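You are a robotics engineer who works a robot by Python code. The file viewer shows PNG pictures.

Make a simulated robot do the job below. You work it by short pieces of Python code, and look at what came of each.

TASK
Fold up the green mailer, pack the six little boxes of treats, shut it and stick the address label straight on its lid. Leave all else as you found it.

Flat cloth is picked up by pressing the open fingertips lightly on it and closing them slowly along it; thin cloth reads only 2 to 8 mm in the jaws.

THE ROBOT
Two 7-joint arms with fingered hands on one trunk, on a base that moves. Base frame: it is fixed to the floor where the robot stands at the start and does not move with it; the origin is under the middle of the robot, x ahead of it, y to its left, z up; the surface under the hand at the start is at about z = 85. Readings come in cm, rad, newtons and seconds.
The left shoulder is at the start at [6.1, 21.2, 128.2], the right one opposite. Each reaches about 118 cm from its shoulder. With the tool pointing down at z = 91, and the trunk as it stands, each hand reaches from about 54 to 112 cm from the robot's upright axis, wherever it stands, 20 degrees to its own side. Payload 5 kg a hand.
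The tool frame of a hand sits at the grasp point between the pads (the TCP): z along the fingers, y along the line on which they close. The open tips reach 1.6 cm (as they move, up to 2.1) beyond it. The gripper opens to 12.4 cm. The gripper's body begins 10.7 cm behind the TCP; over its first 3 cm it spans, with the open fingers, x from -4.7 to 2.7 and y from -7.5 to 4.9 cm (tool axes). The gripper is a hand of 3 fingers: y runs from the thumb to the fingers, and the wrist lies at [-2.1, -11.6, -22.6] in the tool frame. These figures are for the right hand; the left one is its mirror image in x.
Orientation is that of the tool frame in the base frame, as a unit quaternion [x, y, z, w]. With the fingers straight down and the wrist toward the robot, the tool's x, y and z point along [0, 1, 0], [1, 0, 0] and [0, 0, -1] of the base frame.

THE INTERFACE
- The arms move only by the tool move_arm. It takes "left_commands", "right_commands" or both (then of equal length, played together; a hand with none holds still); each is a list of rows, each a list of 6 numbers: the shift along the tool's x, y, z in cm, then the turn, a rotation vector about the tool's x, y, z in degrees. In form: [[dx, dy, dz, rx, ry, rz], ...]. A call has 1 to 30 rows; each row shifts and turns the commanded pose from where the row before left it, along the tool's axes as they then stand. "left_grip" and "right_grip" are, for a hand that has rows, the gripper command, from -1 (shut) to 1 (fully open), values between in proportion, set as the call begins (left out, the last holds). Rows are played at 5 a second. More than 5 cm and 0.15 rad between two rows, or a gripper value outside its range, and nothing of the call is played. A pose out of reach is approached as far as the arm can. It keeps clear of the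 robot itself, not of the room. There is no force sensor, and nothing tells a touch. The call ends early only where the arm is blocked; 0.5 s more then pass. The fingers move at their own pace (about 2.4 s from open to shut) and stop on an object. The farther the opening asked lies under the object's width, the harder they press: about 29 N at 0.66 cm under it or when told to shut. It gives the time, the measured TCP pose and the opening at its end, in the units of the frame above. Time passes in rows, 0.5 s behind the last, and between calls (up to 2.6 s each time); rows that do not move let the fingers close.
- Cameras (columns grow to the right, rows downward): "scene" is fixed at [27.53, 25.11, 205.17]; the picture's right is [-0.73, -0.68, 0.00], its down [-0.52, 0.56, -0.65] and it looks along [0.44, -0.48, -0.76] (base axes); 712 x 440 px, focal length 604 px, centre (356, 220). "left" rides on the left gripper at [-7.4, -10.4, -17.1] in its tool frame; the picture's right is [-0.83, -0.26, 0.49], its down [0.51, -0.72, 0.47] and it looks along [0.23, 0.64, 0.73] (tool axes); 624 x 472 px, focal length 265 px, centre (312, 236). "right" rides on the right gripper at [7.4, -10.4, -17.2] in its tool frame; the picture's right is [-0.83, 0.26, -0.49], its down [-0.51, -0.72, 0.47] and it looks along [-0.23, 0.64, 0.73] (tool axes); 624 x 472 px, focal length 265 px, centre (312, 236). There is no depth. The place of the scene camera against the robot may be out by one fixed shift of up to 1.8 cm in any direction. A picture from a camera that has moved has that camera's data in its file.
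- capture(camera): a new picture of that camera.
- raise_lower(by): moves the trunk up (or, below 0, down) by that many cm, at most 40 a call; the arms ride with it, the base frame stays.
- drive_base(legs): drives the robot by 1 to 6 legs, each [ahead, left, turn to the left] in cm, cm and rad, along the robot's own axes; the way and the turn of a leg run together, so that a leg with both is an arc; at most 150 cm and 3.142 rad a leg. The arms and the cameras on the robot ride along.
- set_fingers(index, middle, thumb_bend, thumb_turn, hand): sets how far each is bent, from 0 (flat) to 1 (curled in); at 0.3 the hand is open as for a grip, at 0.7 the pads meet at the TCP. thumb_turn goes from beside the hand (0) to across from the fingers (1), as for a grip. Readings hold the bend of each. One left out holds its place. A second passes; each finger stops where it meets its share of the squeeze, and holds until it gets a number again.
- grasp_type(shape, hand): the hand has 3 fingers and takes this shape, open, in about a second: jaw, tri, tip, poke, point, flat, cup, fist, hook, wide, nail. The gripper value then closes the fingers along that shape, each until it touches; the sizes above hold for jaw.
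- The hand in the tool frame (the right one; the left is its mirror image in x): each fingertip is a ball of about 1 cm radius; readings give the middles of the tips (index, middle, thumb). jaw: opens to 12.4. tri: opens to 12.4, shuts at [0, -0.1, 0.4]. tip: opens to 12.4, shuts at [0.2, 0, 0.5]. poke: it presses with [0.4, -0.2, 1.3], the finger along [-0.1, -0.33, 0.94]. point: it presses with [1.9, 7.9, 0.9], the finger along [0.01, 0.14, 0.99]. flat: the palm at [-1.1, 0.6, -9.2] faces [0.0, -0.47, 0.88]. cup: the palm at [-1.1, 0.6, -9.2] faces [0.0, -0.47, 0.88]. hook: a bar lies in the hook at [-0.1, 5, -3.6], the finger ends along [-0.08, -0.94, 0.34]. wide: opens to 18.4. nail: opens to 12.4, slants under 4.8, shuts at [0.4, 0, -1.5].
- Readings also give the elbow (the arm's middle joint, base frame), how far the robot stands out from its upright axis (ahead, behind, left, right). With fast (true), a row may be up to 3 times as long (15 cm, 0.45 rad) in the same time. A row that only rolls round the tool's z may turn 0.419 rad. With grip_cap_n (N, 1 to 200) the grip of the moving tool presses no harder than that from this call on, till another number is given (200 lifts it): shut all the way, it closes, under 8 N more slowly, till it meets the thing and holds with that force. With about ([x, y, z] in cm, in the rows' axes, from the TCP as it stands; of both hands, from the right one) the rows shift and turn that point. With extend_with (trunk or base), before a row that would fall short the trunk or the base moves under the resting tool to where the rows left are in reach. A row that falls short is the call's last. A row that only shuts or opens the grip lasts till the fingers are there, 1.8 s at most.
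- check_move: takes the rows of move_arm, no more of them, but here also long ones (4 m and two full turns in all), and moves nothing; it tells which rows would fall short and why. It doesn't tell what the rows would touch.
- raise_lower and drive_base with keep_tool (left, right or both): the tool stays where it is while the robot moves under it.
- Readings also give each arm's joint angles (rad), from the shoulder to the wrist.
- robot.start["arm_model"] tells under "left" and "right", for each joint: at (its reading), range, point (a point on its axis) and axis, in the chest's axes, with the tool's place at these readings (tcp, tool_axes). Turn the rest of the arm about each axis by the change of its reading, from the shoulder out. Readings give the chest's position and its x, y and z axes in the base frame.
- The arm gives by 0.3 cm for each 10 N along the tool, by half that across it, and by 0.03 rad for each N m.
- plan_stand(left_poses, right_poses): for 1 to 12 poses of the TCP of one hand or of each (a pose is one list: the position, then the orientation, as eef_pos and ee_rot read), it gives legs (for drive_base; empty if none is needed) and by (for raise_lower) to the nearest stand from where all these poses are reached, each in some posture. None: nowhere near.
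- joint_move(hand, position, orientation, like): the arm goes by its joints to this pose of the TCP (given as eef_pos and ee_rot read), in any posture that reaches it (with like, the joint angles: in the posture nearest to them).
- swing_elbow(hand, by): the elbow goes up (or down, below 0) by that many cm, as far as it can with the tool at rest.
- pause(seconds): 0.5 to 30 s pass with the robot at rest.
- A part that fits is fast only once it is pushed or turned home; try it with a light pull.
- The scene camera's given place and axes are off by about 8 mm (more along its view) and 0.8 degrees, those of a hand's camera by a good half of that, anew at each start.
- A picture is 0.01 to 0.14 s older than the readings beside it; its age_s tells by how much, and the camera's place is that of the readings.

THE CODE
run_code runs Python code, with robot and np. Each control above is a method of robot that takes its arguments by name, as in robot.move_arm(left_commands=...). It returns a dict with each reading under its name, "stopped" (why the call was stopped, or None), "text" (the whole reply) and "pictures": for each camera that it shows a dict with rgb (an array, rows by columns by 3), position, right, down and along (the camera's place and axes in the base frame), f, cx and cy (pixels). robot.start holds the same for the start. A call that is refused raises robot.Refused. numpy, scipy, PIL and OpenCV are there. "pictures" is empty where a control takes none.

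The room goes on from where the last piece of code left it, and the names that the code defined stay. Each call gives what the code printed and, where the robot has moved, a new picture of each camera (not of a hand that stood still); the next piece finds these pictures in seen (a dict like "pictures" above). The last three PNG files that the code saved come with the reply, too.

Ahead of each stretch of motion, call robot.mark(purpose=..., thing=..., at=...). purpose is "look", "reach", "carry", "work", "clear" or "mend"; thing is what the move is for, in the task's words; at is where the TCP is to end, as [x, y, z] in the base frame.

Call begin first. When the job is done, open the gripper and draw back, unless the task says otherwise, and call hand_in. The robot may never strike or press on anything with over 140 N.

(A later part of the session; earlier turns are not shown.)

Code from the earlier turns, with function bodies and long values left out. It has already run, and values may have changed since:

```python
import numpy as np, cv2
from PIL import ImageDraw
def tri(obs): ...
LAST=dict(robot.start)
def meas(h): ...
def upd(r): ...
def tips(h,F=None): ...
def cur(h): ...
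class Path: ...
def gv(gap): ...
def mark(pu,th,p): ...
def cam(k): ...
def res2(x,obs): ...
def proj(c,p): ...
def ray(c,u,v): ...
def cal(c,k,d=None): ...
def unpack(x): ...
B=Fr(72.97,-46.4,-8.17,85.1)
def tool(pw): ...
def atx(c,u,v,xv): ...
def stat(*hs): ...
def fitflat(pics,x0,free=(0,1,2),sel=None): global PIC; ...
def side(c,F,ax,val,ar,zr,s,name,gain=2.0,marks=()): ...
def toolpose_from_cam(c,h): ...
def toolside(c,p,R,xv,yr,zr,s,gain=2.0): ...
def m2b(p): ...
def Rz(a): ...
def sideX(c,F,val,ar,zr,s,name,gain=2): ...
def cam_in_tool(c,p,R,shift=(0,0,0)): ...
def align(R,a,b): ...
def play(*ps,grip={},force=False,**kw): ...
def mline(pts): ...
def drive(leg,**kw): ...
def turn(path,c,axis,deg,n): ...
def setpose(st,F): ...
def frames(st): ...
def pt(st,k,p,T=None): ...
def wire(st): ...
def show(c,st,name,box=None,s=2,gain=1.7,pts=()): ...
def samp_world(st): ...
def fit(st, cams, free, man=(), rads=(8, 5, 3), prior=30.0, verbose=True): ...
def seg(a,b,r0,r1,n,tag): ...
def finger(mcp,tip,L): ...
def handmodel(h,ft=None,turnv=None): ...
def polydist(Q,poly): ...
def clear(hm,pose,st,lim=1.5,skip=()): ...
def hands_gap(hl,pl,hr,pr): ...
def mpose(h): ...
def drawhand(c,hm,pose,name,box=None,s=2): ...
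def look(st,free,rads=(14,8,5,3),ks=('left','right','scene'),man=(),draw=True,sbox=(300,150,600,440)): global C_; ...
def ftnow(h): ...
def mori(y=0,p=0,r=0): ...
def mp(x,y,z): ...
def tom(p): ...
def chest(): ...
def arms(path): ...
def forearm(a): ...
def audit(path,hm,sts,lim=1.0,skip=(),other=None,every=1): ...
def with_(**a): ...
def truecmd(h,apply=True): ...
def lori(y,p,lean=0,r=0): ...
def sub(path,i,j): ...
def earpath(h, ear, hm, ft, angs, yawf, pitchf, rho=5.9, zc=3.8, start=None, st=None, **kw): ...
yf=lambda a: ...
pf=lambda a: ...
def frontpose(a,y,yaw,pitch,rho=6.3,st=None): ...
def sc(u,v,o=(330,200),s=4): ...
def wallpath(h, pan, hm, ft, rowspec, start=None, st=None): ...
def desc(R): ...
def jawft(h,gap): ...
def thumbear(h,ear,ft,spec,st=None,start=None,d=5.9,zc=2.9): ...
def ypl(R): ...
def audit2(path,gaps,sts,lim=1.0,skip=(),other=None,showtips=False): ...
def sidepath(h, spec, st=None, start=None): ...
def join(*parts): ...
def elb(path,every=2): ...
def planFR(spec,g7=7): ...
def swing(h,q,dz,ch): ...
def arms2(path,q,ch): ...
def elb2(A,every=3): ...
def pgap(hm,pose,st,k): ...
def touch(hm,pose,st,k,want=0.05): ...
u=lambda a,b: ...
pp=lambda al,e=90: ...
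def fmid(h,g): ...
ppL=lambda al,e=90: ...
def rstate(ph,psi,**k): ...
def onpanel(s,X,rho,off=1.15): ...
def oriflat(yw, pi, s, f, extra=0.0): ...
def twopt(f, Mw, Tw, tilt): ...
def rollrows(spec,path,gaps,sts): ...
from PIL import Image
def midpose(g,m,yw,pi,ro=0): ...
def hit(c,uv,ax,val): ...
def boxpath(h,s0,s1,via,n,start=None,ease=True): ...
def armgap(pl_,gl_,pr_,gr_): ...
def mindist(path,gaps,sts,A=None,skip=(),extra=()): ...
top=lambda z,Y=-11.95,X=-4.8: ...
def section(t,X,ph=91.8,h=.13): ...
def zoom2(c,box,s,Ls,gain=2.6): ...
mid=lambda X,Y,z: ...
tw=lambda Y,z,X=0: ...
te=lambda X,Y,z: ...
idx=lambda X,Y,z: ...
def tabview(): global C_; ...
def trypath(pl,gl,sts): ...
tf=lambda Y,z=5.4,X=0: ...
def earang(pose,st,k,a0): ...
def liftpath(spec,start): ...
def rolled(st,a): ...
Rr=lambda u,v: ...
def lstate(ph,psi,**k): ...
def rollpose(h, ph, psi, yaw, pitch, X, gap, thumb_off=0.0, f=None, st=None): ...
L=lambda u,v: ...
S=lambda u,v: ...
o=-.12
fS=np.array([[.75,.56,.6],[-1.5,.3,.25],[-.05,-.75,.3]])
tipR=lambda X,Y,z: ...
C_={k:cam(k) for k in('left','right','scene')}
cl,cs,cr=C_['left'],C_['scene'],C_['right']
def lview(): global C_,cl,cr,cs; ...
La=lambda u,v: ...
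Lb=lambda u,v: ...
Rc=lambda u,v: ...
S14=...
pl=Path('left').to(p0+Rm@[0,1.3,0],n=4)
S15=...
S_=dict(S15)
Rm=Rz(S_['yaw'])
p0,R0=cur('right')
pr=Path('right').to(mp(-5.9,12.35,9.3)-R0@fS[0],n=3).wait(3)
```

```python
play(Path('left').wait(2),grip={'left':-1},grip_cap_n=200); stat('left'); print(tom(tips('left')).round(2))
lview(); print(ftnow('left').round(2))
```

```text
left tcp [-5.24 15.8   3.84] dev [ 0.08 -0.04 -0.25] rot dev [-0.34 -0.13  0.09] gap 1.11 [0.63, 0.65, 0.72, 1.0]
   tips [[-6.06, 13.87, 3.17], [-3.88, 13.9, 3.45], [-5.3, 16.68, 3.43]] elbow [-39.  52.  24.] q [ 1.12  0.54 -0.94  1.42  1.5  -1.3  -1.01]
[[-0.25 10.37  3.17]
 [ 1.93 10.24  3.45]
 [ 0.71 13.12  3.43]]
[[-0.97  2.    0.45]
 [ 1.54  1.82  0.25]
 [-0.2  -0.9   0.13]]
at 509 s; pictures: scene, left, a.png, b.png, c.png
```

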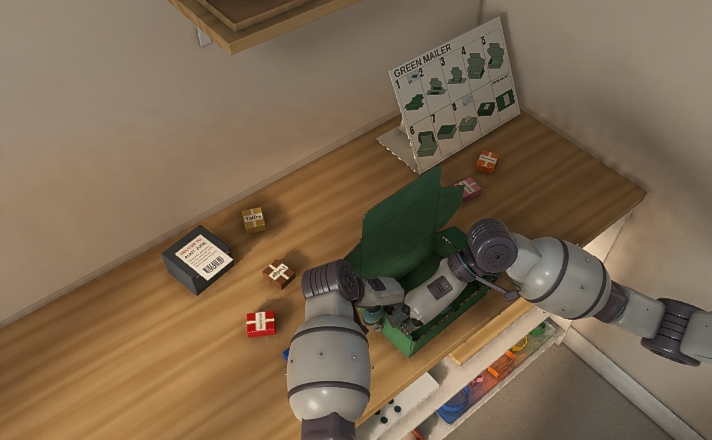

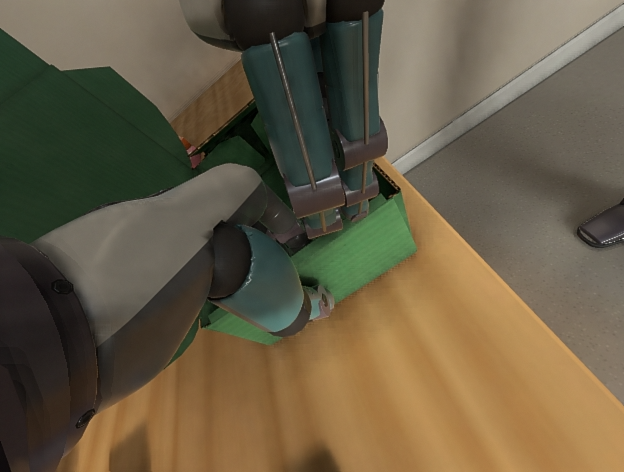

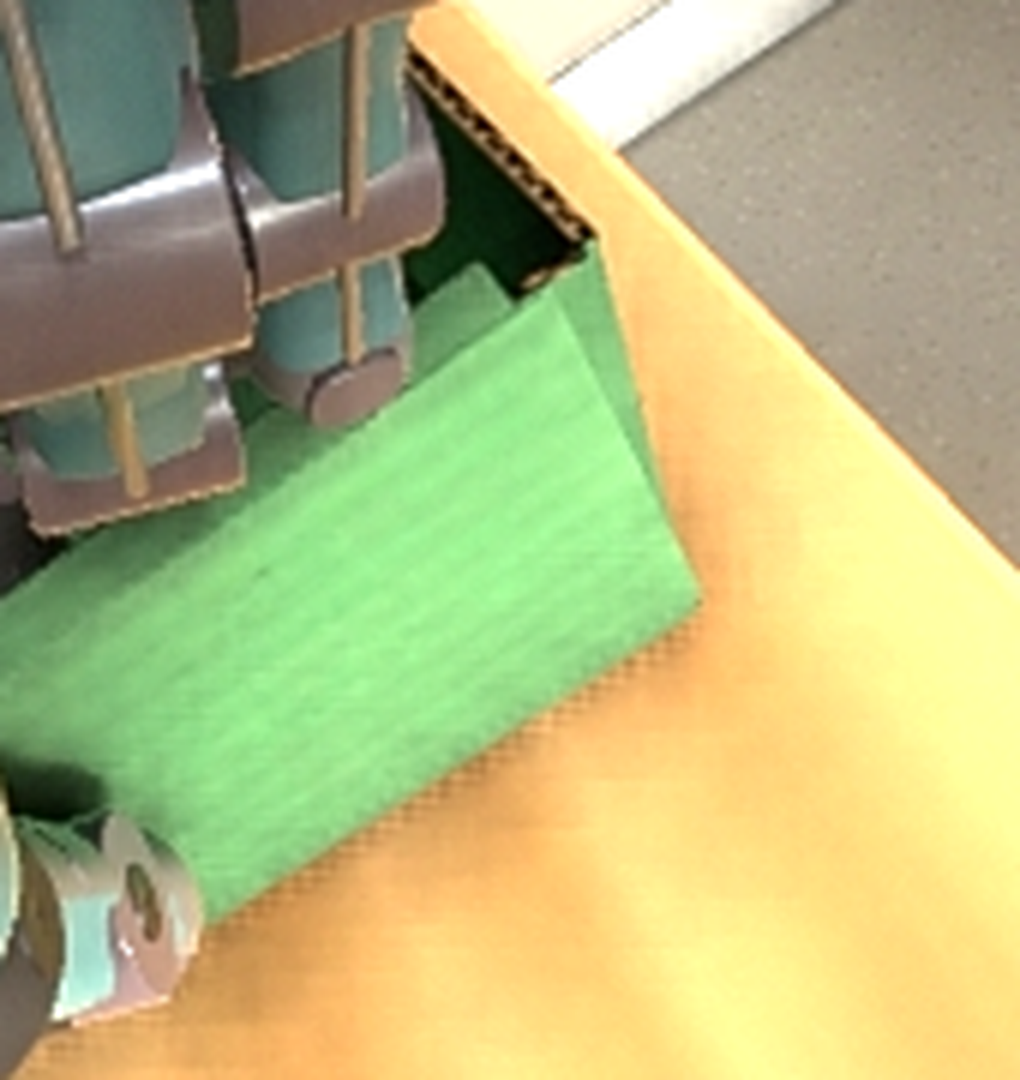

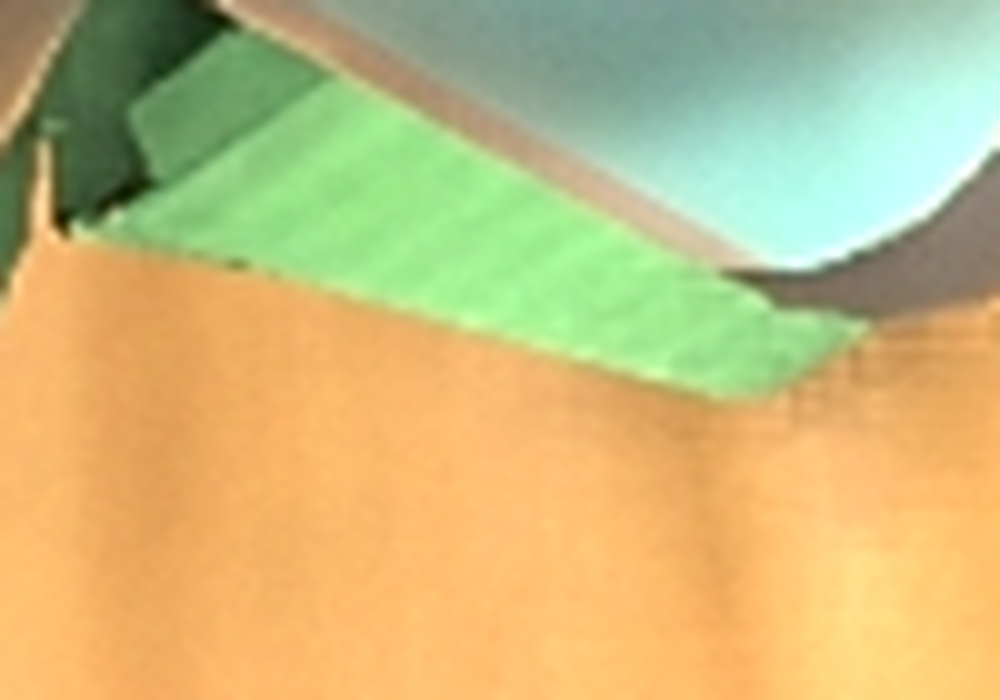

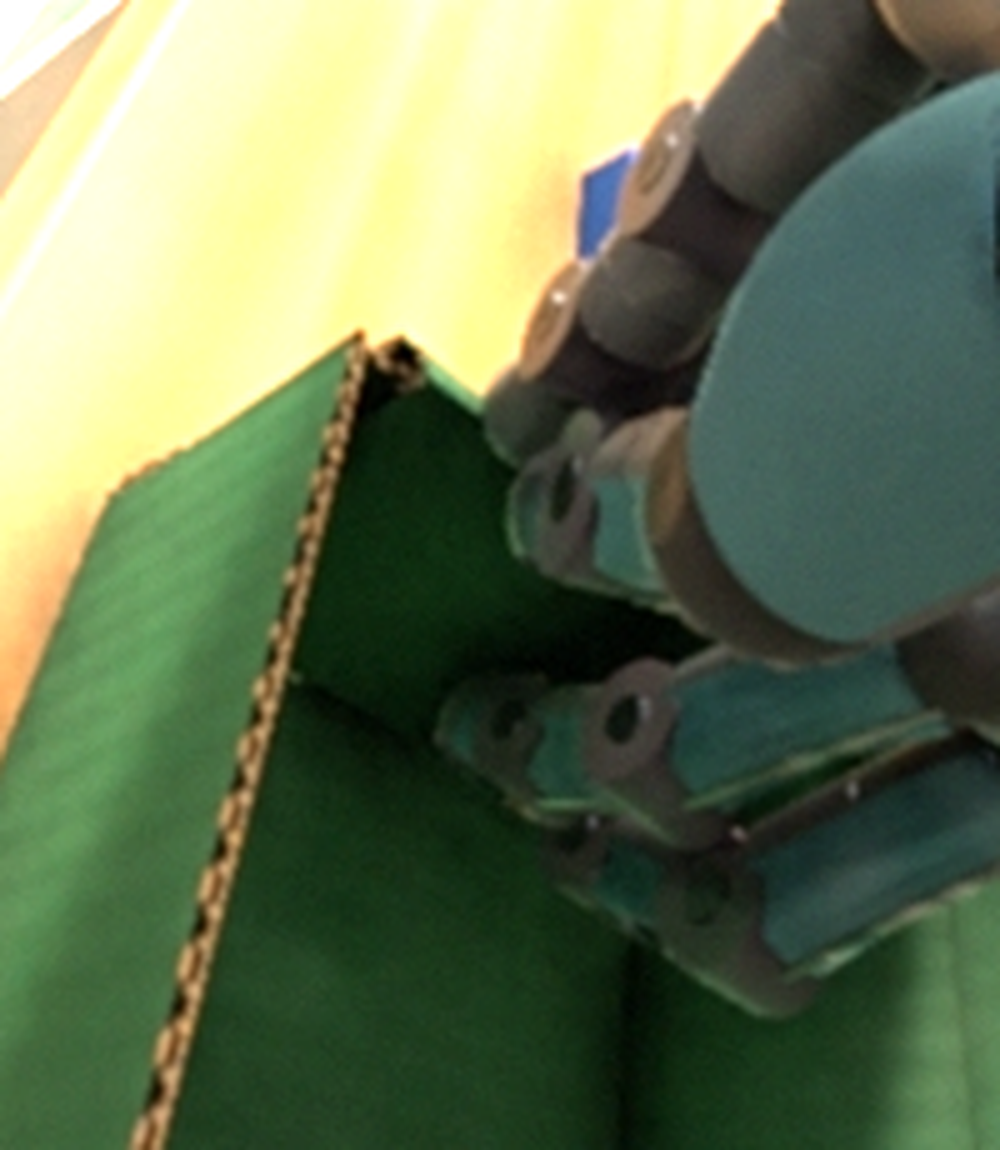

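```python
S16=look(dict(S15,yaw=2),['x','y','yaw','front','back','lid'],ks=('left','scene'),draw=False)
S_=dict(S16); Rm=Rz(S_['yaw'])
upd(robot.check_move(right_commands=[[0.]*6])) if False else None
print(tom(tips('left')).round(2)); fR=ftnow('right'); print(fR.round(2), tom(fR@mpose('right')[1].T+mpose('right')[0]).round(2))
stat('right')
cl,cs,cr=C_['left'],C_['scene'],C_['right']
for nm,a,b in (('ridge',La(478,262),Rc(424,380)),('sidetop',La(550,288),Rc(400,338)),('fronttop',La(595,235),Rc(360,332))):
    p,r=tri([(cl,*a),(cr,*b)]); print(nm,tom(B.l(p)).round(2),r)
```

```text
197 pts, med res 0.32; x -5.09(0.0), y 3.31(0.0), yaw 3.73(0.1), front 84.42(0.4), back 83.81(0.5), lid 5.00(0.7)
[[-0.28 10.6   3.17]
 [ 1.9  10.48  3.45]
 [ 0.65 13.35  3.43]]
[[ 0.75  0.57  0.54]
 [-1.59  0.62  0.58]
 [-0.34 -0.73  0.41]] [[-6.08 12.36  9.3 ]
 [-3.86 12.13 10.  ]
 [-5.17 10.93  9.5 ]]
right tcp [-11.41  14.55   9.92] dev [-0.1  -0.17 -0.06] rot dev [ 0.13 -0.07 -0.11] gap 0.0 [0.7, 0.71, 0.7, 1.0]
   tips [[-12.03, 14.94, 9.27], [-9.76, 15.05, 10.1], [-11.1, 13.57, 9.41]] elbow [-48. -27.  12.] q [ 0.76  0.35 -0.59  1.84  1.04 -1.24 -0.89]
ridge [-7.76 11.97  8.06] [array([-0.5,  0.1]), array([-0.3, -0.3])]
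sidetop [-8.18 12.68  7.78] [array([-0.4,  0.1]), array([-0.2, -0.2])]
fronttop [-8.94 12.35  7.68] [array([-0.7,  0.1]), array([-0.4, -0.4])]
at 509 s; pictures: scene
```

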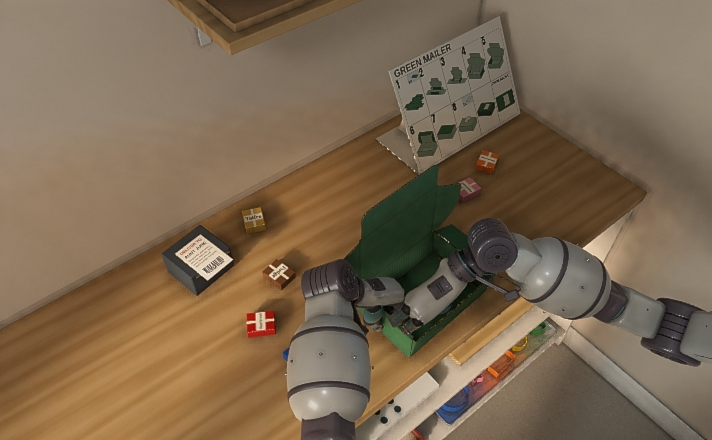

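```python
p0,R0=cur('right'); tipR=lambda X,Y,z: mp(X,Y,z)-R0@fS[0]
pr=Path('right').to(tipR(-5.6,11.95,9.35),n=1).to(tipR(-5.6,11.9,8.1),n=4).wait(1)
mark('work','top of the left wall of the green mailer',pr.P[-1][0])
play(Path('left').wait(1),grip_cap_n=5); print(tom(tips('left')).round(2))
play(pr); stat(); print(tom(tips('left')).round(2),tom(tips('right')).round(2))
lview()
```

```text
[[-0.45 10.54  3.24]
 [ 2.01 10.54  3.44]
 [ 0.48 13.54  3.46]]
left tcp [-5.34 15.93  3.83] dev [-0.02  0.1  -0.26] rot dev [-0.34 -0.13  0.22] gap 1.25 [0.62, 0.65, 0.68, 1.0]
   tips [[-6.3, 13.91, 3.26], [-3.86, 14.1, 3.47], [-5.54, 17.08, 3.47]] elbow [-39.  52.  24.] q [ 1.11  0.54 -0.95  1.42  1.5  -1.29 -1.01]
right tcp [-11.08  14.18   9.89] dev [-0.16  0.06  1.11] rot dev [ 0.96 -0.14 -0.11] gap 0.0 [0.71, 0.71, 0.7, 1.0]
   tips [[-11.76, 14.6, 9.17], [-9.52, 14.45, 9.93], [-10.64, 13.33, 9.47]] elbow [-48. -27.  12.] q [ 0.76  0.35 -0.58  1.83  1.07 -1.23 -0.91]
[[-0.52 10.65  3.26]
 [ 1.93 10.68  3.47]
 [ 0.45 13.77  3.47]] [[-5.93 11.7   9.17]
 [-3.7  11.4   9.93]
 [-4.89 10.36  9.47]]
at 514 s; pictures: scene, right, a.png, b.png, c.png
```

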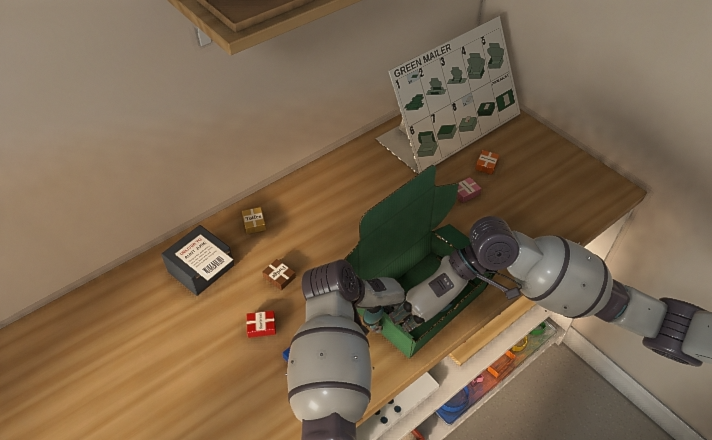

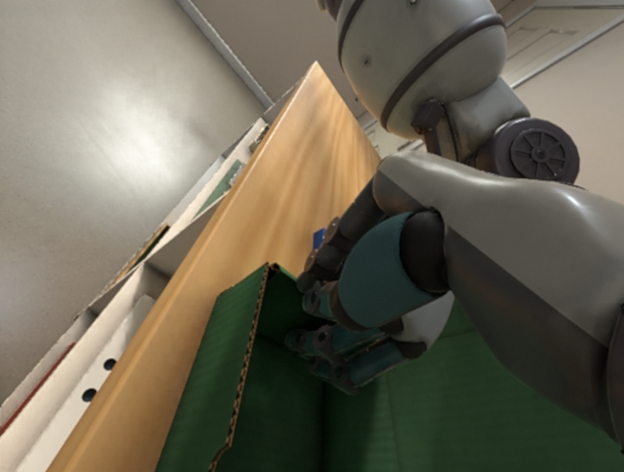

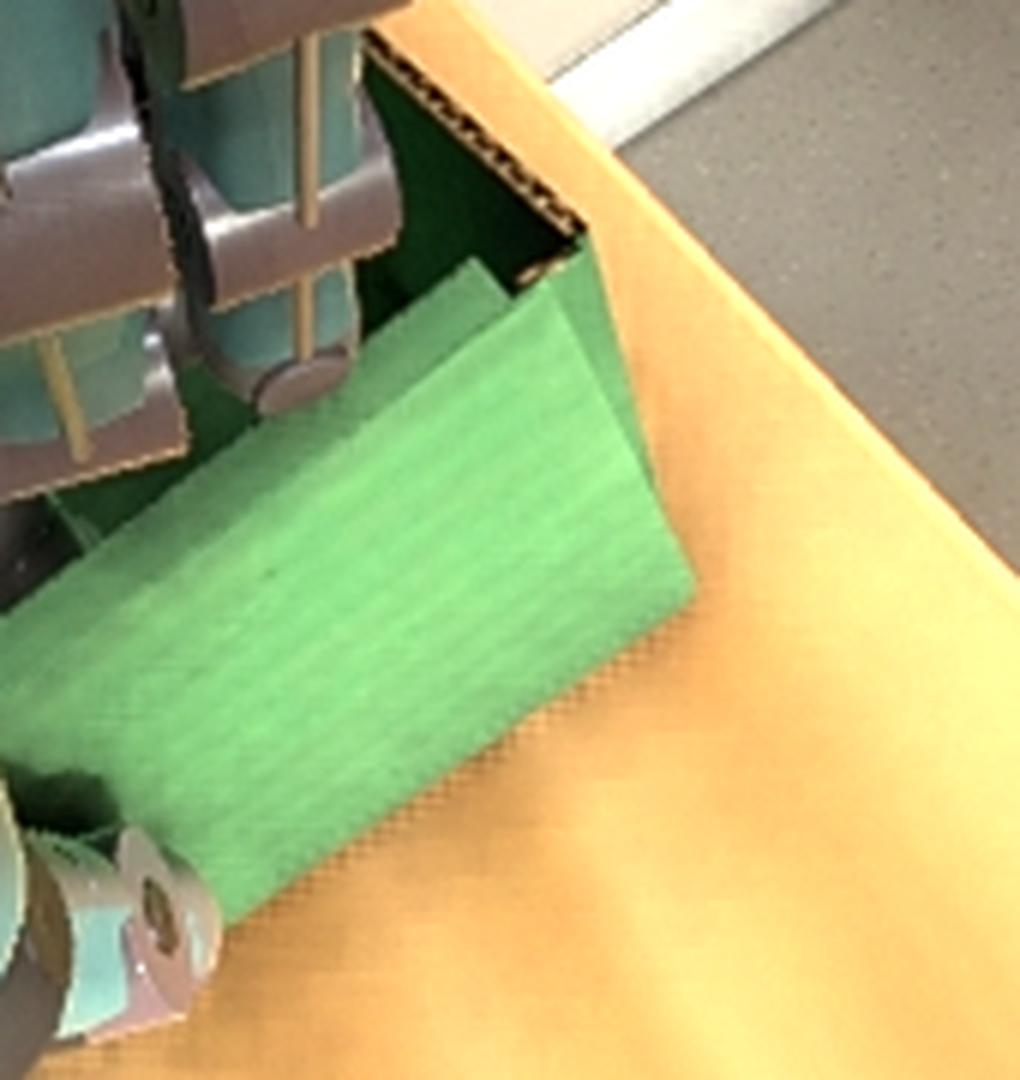

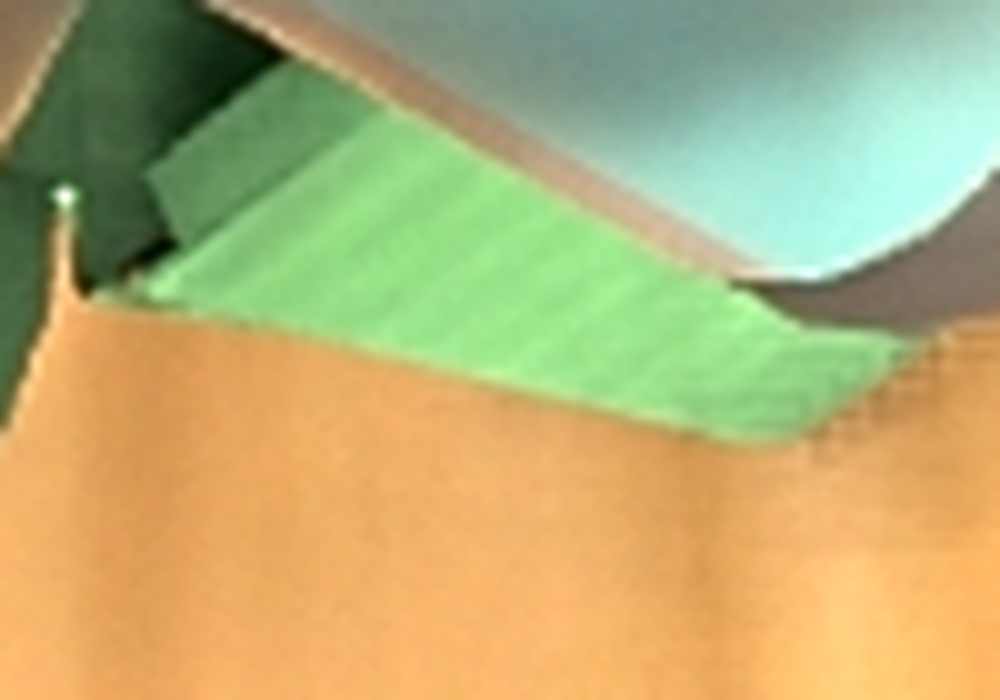

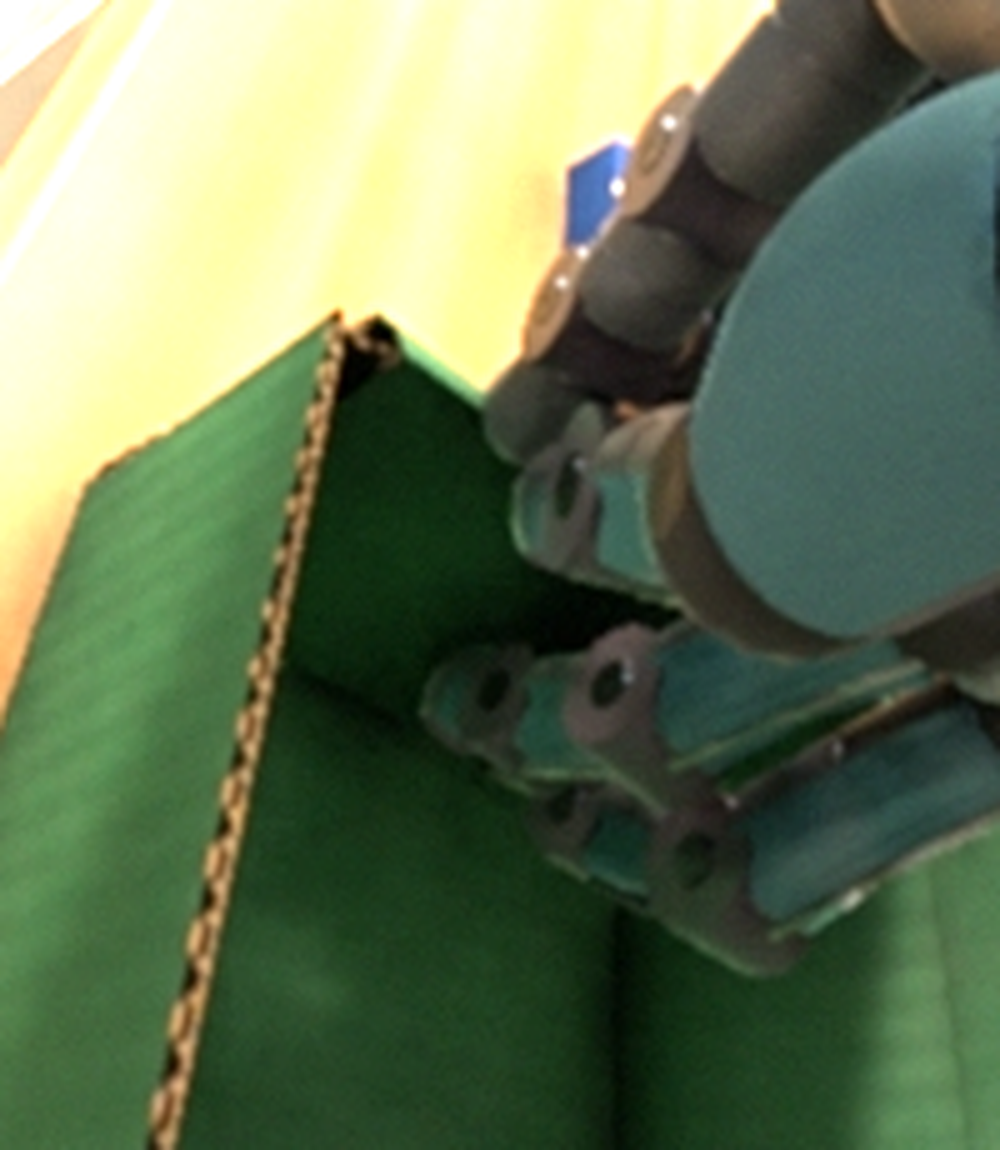

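```python
def enh(c,box,s,lo,hi,name,pts=()):
    x0,y0,x1,y1=box; a=c['rgb'][y0:y1,x0:x1].astype(float); a=np.clip((a-lo)/(hi-lo),0,1)**0.8*255
    im=Image.fromarray(a.astype(np.uint8)).resize(((x1-x0)*s,(y1-y0)*s),Image.BICUBIC); d=ImageDraw.Draw(im)
    for p in pts:
        u=(np.array(p)-[x0,y0])*s; d.ellipse([u[0]-3,u[1]-3,u[0]+3,u[1]+3],fill=(255,0,255))
    im.save(name); return im
from PIL import ImageDraw
cs_=[cam('right') for _ in range(8)]; cavg=dict(cs_[0]); cavg['rgb']=np.mean([c['rgb'] for c in cs_],0)
P=[proj(cr,B.w(mp(X,Y,0.24))) for X in (-5.5,-3,0,3,5.5) for Y in (11.5,12.0,12.5)]
enh(cavg,(245,310,335,390),12,0,50,'a.png',P)
print(tom(ftnow('right')@cur('right')[1].T+cur('right')[0]).round(2))
```

```text
[[-5.68 11.48  6.89]
 [-3.34 11.18  7.68]
 [-4.67 10.16  7.2 ]]
at 520 s; pictures: scene, a.png
```

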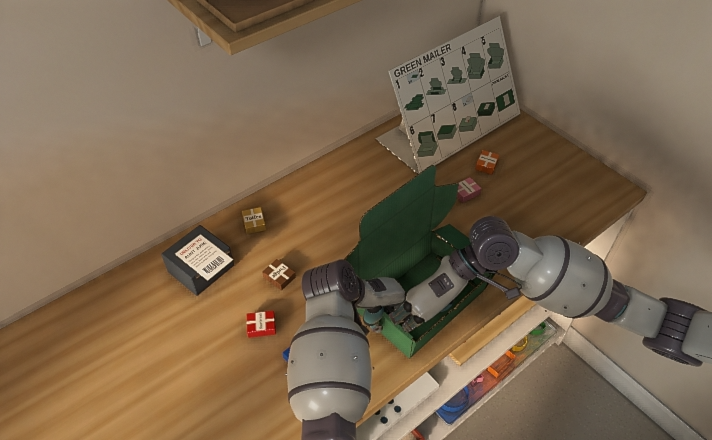

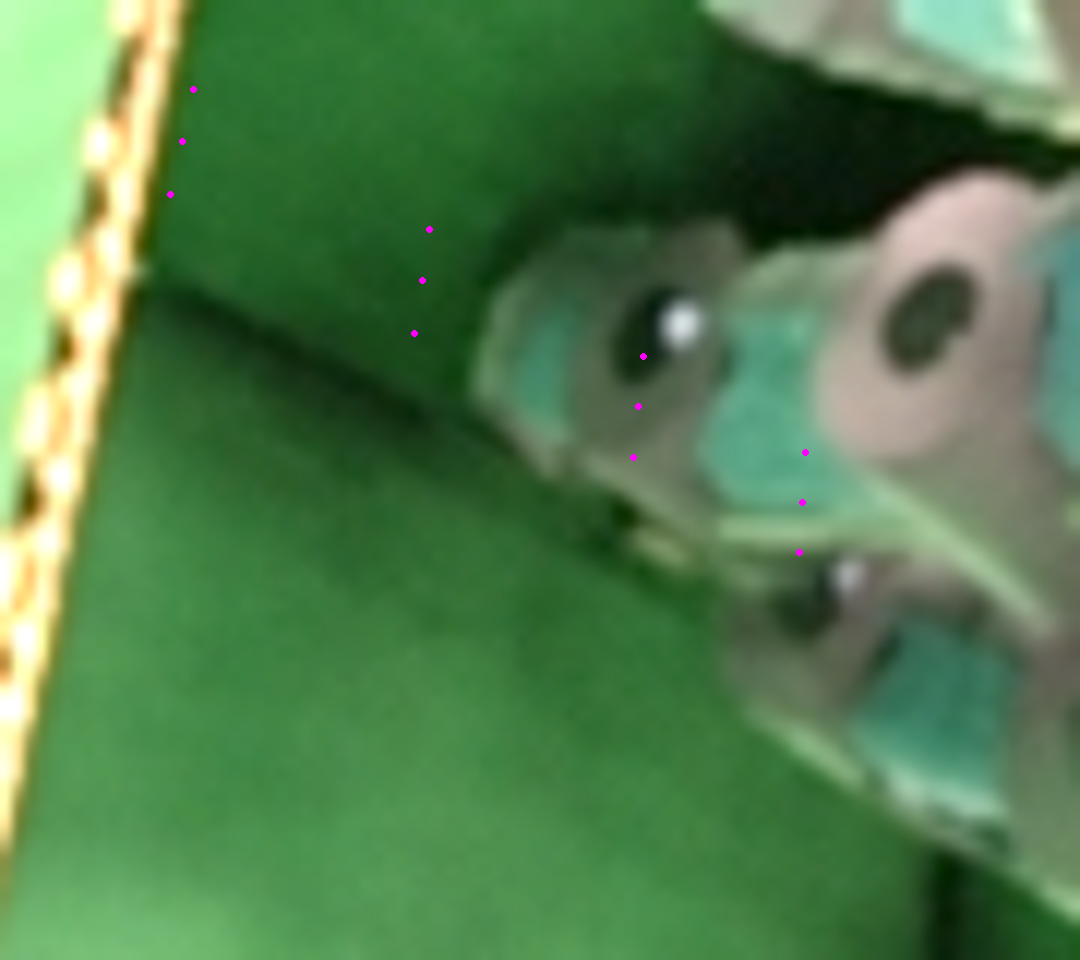

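```python
cr=cam('right'); cl=cam('left'); cs=cam('scene')
S17=fit(dict(S16,spineL=68,innerL=112,sideL=90),[cl,cs],['x','y','yaw','front','back','lid'],rads=(6,4,3))
S18=fit(S17,[cr],['x','y','yaw','front','back'],rads=(8,6,4,3),man=[(cr,'sideL',(-8.15,12.75,o),Rc(88,485)),(cr,'front',(-15.9,12.6,o),Rc(337,310)),(cr,'sideL',(-8.15,20.6,o),Rc(380,316))])
show(cr,S17,'a.png',(180,230,400,470),5,2.4); show(cr,S18,'b.png',(180,230,400,470),5,2.4)
print(tom(B.l(cr['position'])))
```

```text
210 pts, med res 0.45; x -5.00(0.0), y 3.40(0.0), yaw 4.86(0.1), front 86.11(0.4), back 83.22(0.5), lid 5.72(0.7)
39 pts, med res 0.23; x -5.07(0.0), y 2.88(0.0), yaw 5.00(0.2), front 84.82(0.4), back 83.22(30.0)
[-18.72  -1.7   21.13]
at 523 s; pictures: a.png, b.png
```

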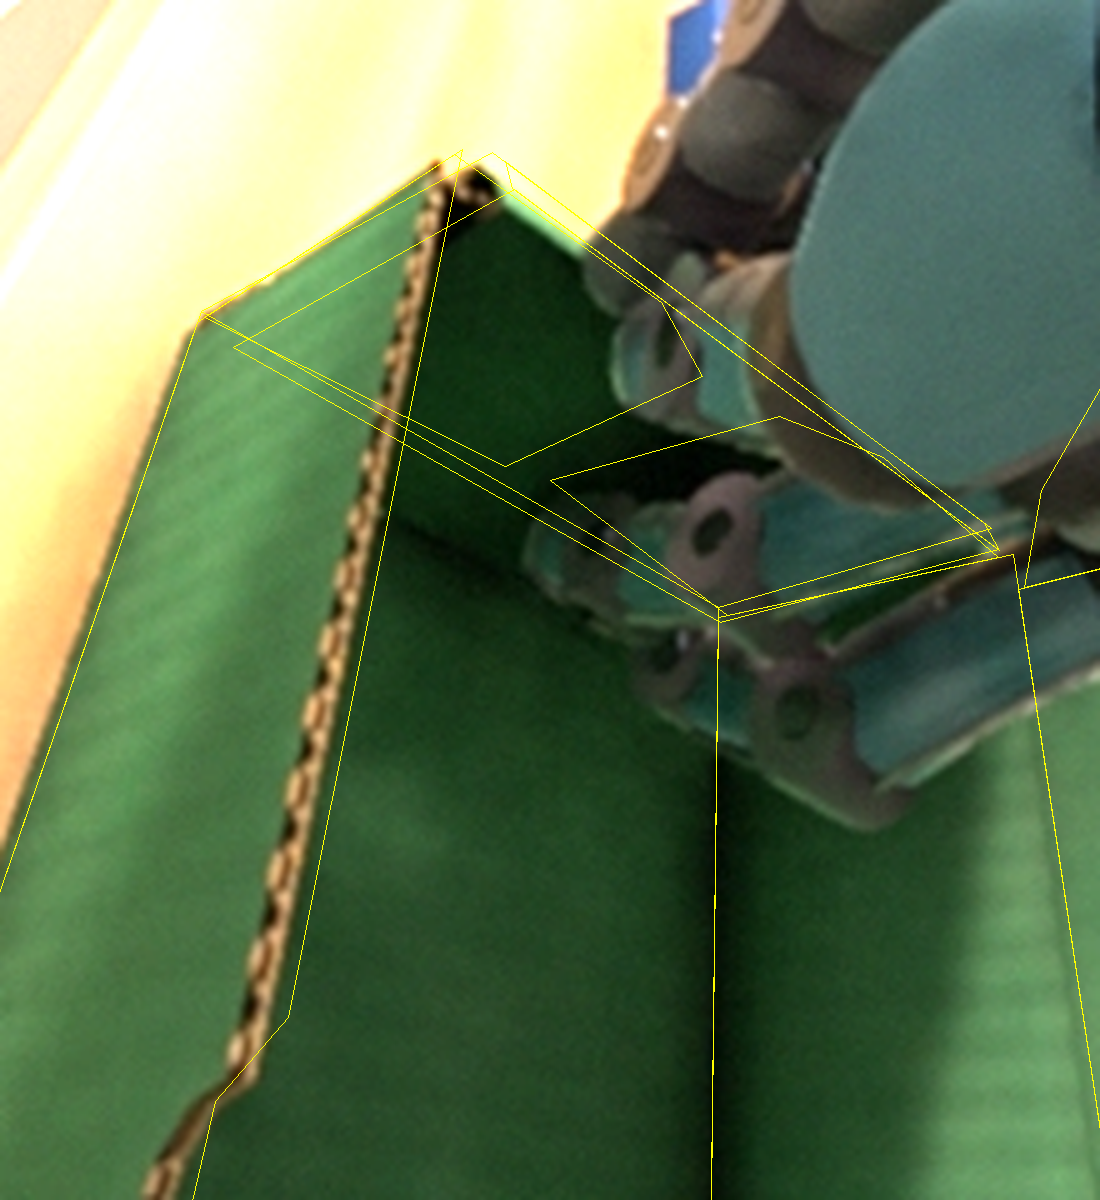

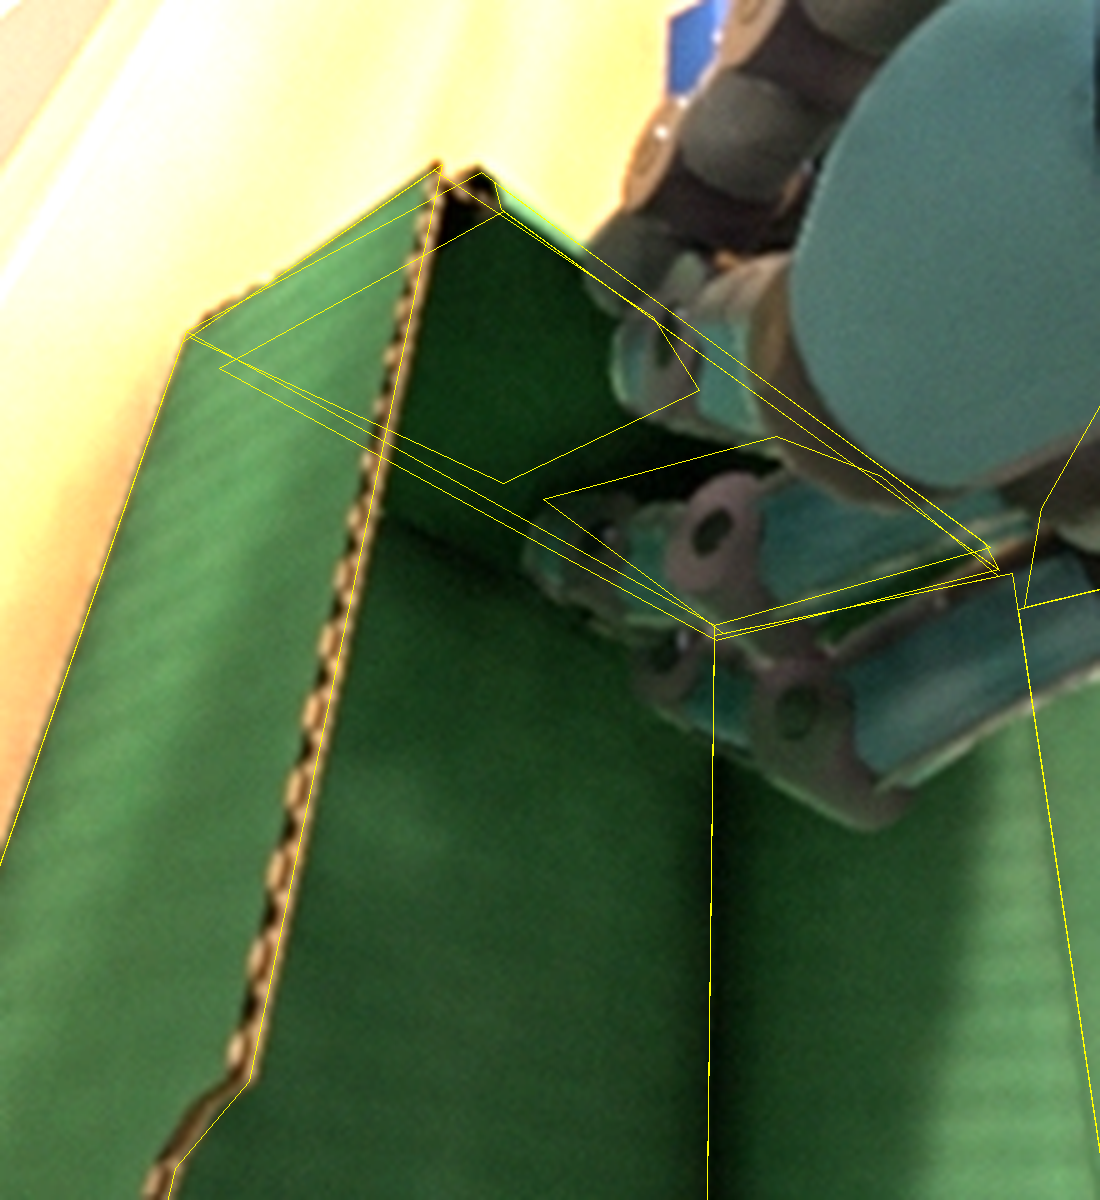

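```python
S_=dict(S17); Rm=Rz(S_['yaw'])
def wid(h='left'):
    t=tom(tips(h)); return round(float(abs(t[2,1]-t[:2,1].mean())),2),LAST[h+'_finger_gap'],LAST[h+'_bend']
p0,R0=cur('right'); pr=Path('right').to(p0+[0,0,0.95],n=2)
mark('work','left inner wall of the green mailer',cur('left')[0])
play(pr,Path('left').wait(2),grip={'left':gv(0.35)},grip_cap_n=200); print(wid())
if wid()[0]>2.6:
    play(Path('left').wait(2),grip={'left':-1}); print(wid())
stat(); print(tom(tips('left')).round(2),tom(tips('right')).round(2))
lview()
```

```text
(2.41, 1.01, [0.65, 0.67, 0.72, 1.0])
left tcp [-5.33 15.78  3.98] dev [-0.01 -0.05 -0.11] rot dev [-0.44 -0.36 -0.14] gap 1.01 [0.65, 0.67, 0.72, 1.0]
   tips [[-6.2, 14.16, 3.46], [-3.82, 14.1, 3.75], [-5.43, 16.52, 3.76]] elbow [-39.  52.  24.] q [ 1.12  0.54 -0.94  1.43  1.5  -1.3  -1.01]
right tcp [-10.92  14.12   9.92] dev [0.   0.   0.19] rot dev [ 0.24 -0.09  0.01] gap 0.0 [0.71, 0.71, 0.7, 1.0]
   tips [[-11.67, 14.49, 9.22], [-9.36, 14.4, 9.96], [-10.48, 13.27, 9.51]] elbow [-48. -27.  12.] q [ 0.77  0.35 -0.58  1.83  1.06 -1.24 -0.9 ]
[[-0.28 10.83  3.46]
 [ 2.08 10.56  3.75]
 [ 0.68 13.11  3.76]] [[-5.71 11.61  9.22]
 [-3.42 11.33  9.96]
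 [-4.62 10.3   9.51]]
at 527 s; pictures: scene, a.png, b.png, c.png
```

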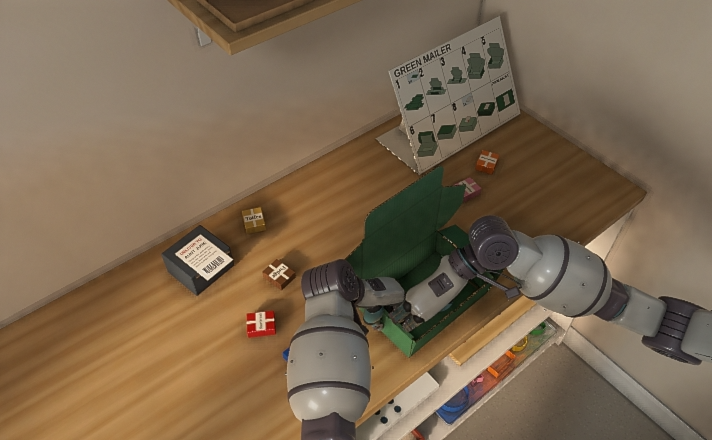

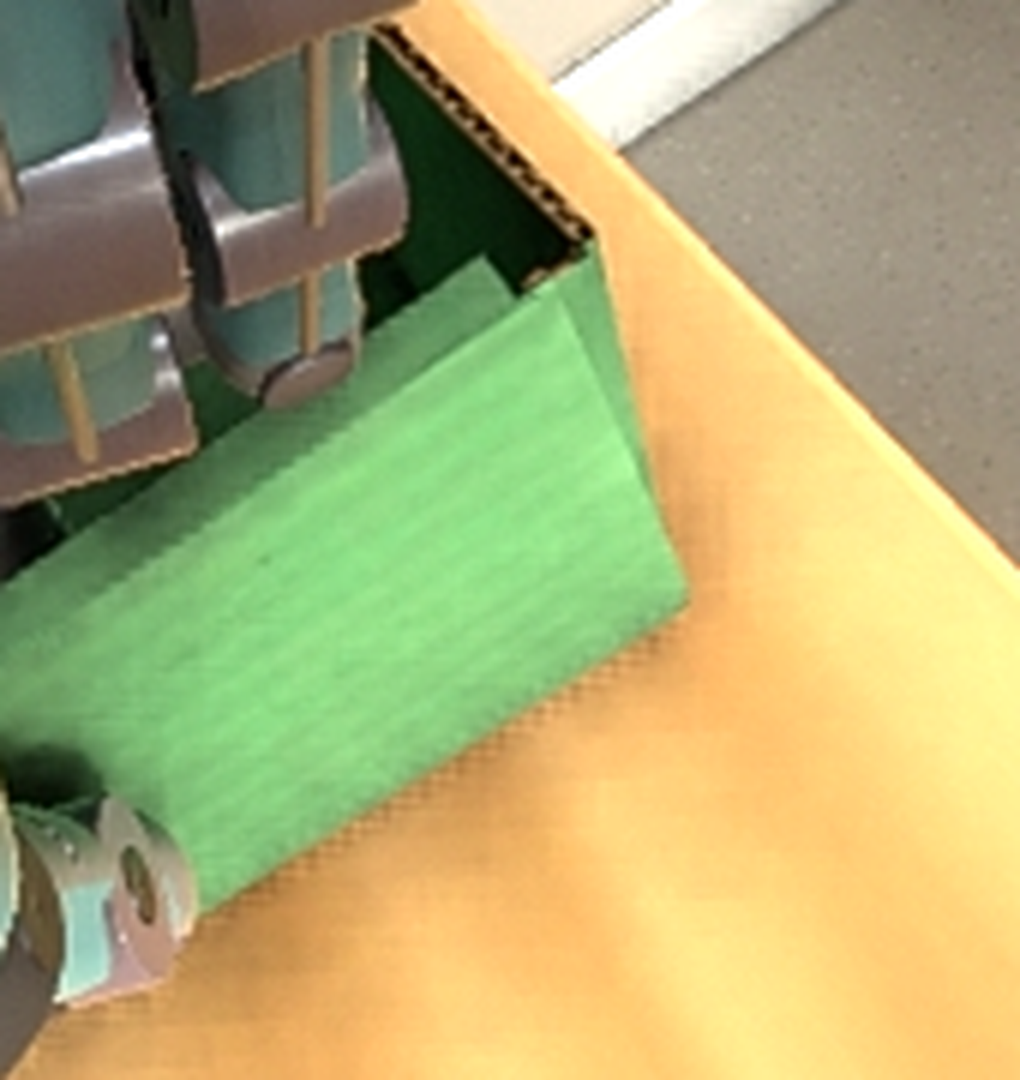

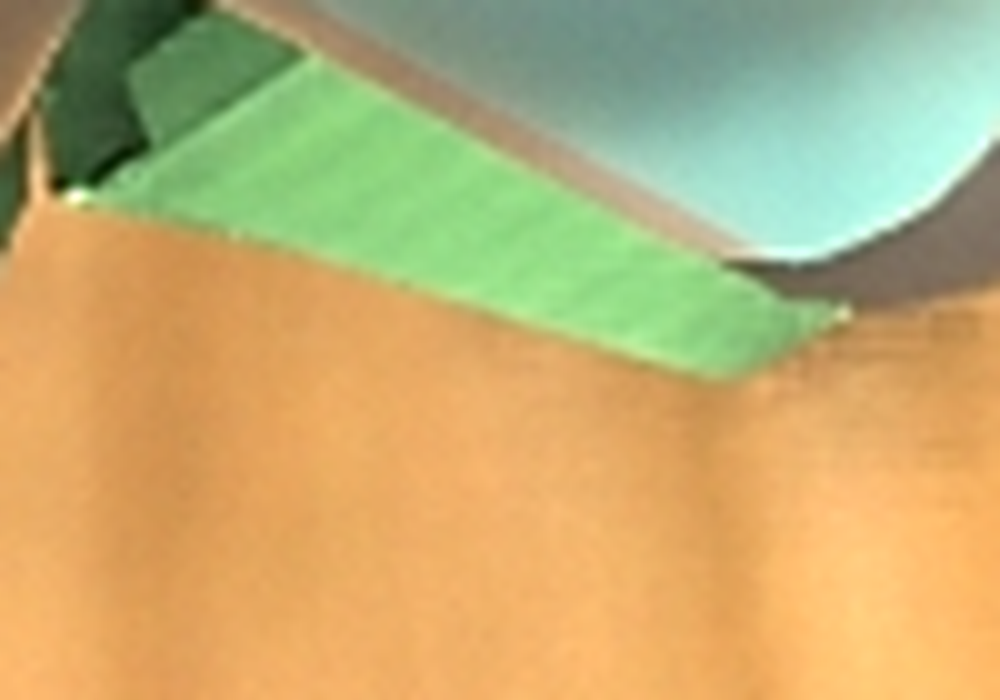

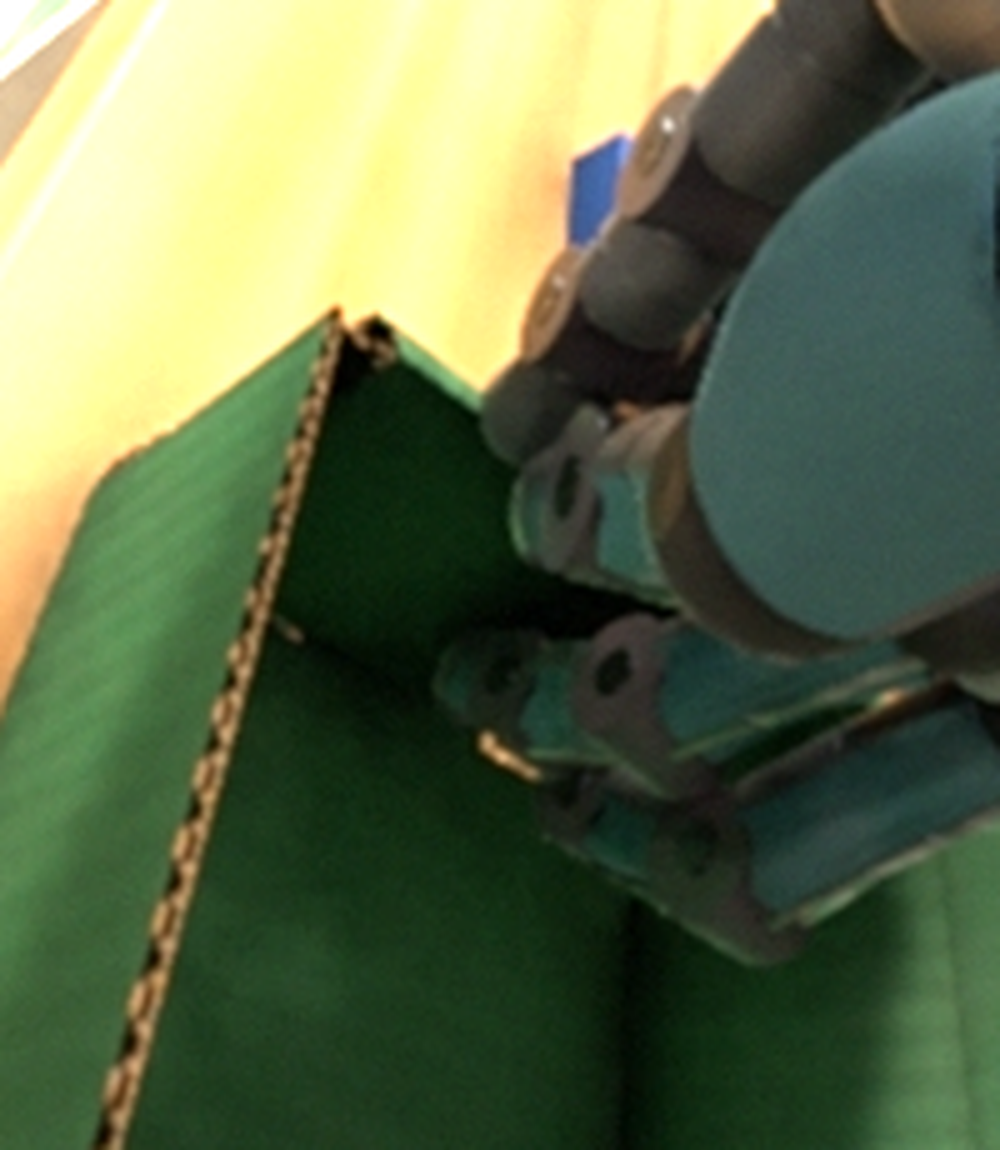

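```python
cs_=[cam('right') for _ in range(6)]; cavg=dict(cs_[0]); cavg['rgb']=np.mean([c['rgb'] for c in cs_],0)
enh(cavg,(245,310,320,370),16,0,90,'a.png')
S18=fit(S18,[cavg],['x','y','yaw','front'],rads=(6,4,3),man=[(cavg,'front',(-15.9,12.6,o),Rc(337,308))])
for nm,uv,X in (('front tab end',Rc(301,640),-3.0),('back slot start',Rc(481,738),3.0)):
    o1=B.l(cavg['position']); d=B.R.T@ray(cavg,*uv); Rq=Rz(S18['yaw']); om=(o1-[S18['x'],S18['y'],0])@Rq; dm=d@Rq
    print(nm,'at X',(om+dm*(X-om[0])/dm[0]).round(2),'at z .24',(om+dm*(0.24-om[2])/dm[2]).round(2))
```

```text
40 pts, med res 0.11; x -5.40(0.0), y 2.51(0.0), yaw 2.49(0.3), front 83.96(0.5)
front tab end at X [-3.   11.64  0.73] at z .24 [-2.64 11.95  0.24]
back slot start at X [ 3.  12.2  0.2] at z .24 [ 2.96 12.17  0.24]
at 531 s; pictures: a.png
```

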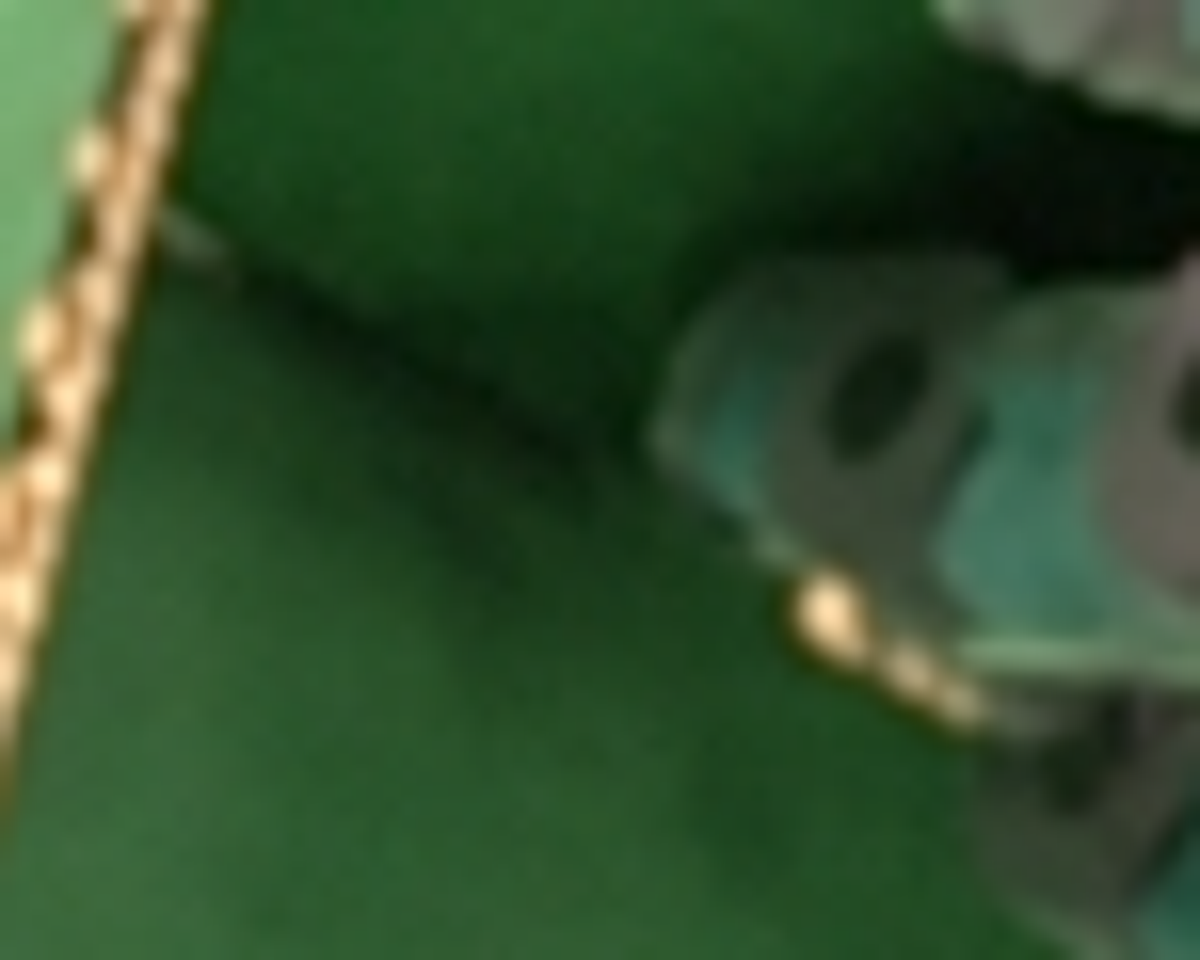

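```python
p0,R0=cur('right'); pr=Path('right').to(p0+Rm@[0,0.1,-1.0],n=4).wait(1)
mark('work','top of the left wall of the green mailer',pr.P[-1][0])
play(pr); stat(); print(wid(),tom(tips('left')).round(2),tom(tips('right')).round(2))
lview(); enh(cr,(245,310,320,370),14,0,90,'b.png')
```

```text
left tcp [-5.2  15.81  3.79] dev [ 0.11 -0.02 -0.3 ] rot dev [-0.45 -0.25 -0.02] gap 1.02 [0.65, 0.68, 0.71, 1.0]
   tips [[-6.19, 14.13, 3.26], [-3.81, 14.09, 3.46], [-5.44, 16.45, 3.57]] elbow [-40.  52.  24.] q [ 1.11  0.54 -0.95  1.42  1.5  -1.29 -1.02]
right tcp [-10.98  14.16   9.88] dev [-0.05 -0.06  1.15] rot dev [ 0.95 -0.26 -0.01] gap 0.0 [0.71, 0.71, 0.7, 1.0]
   tips [[-11.6, 14.53, 9.22], [-9.43, 14.44, 9.92], [-10.54, 13.31, 9.47]] elbow [-48. -27.  12.] q [ 0.76  0.35 -0.58  1.83  1.06 -1.23 -0.91]
(2.37, 1.02, [0.65, 0.68, 0.71, 1.0]) [[-0.28 10.8   3.26]
 [ 2.09 10.55  3.46]
 [ 0.67 13.04  3.57]] [[-5.63 11.65  9.22]
 [-3.48 11.38  9.92]
 [-4.69 10.35  9.47]]
at 535 s; pictures: scene, a.png, c.png, b.png
```

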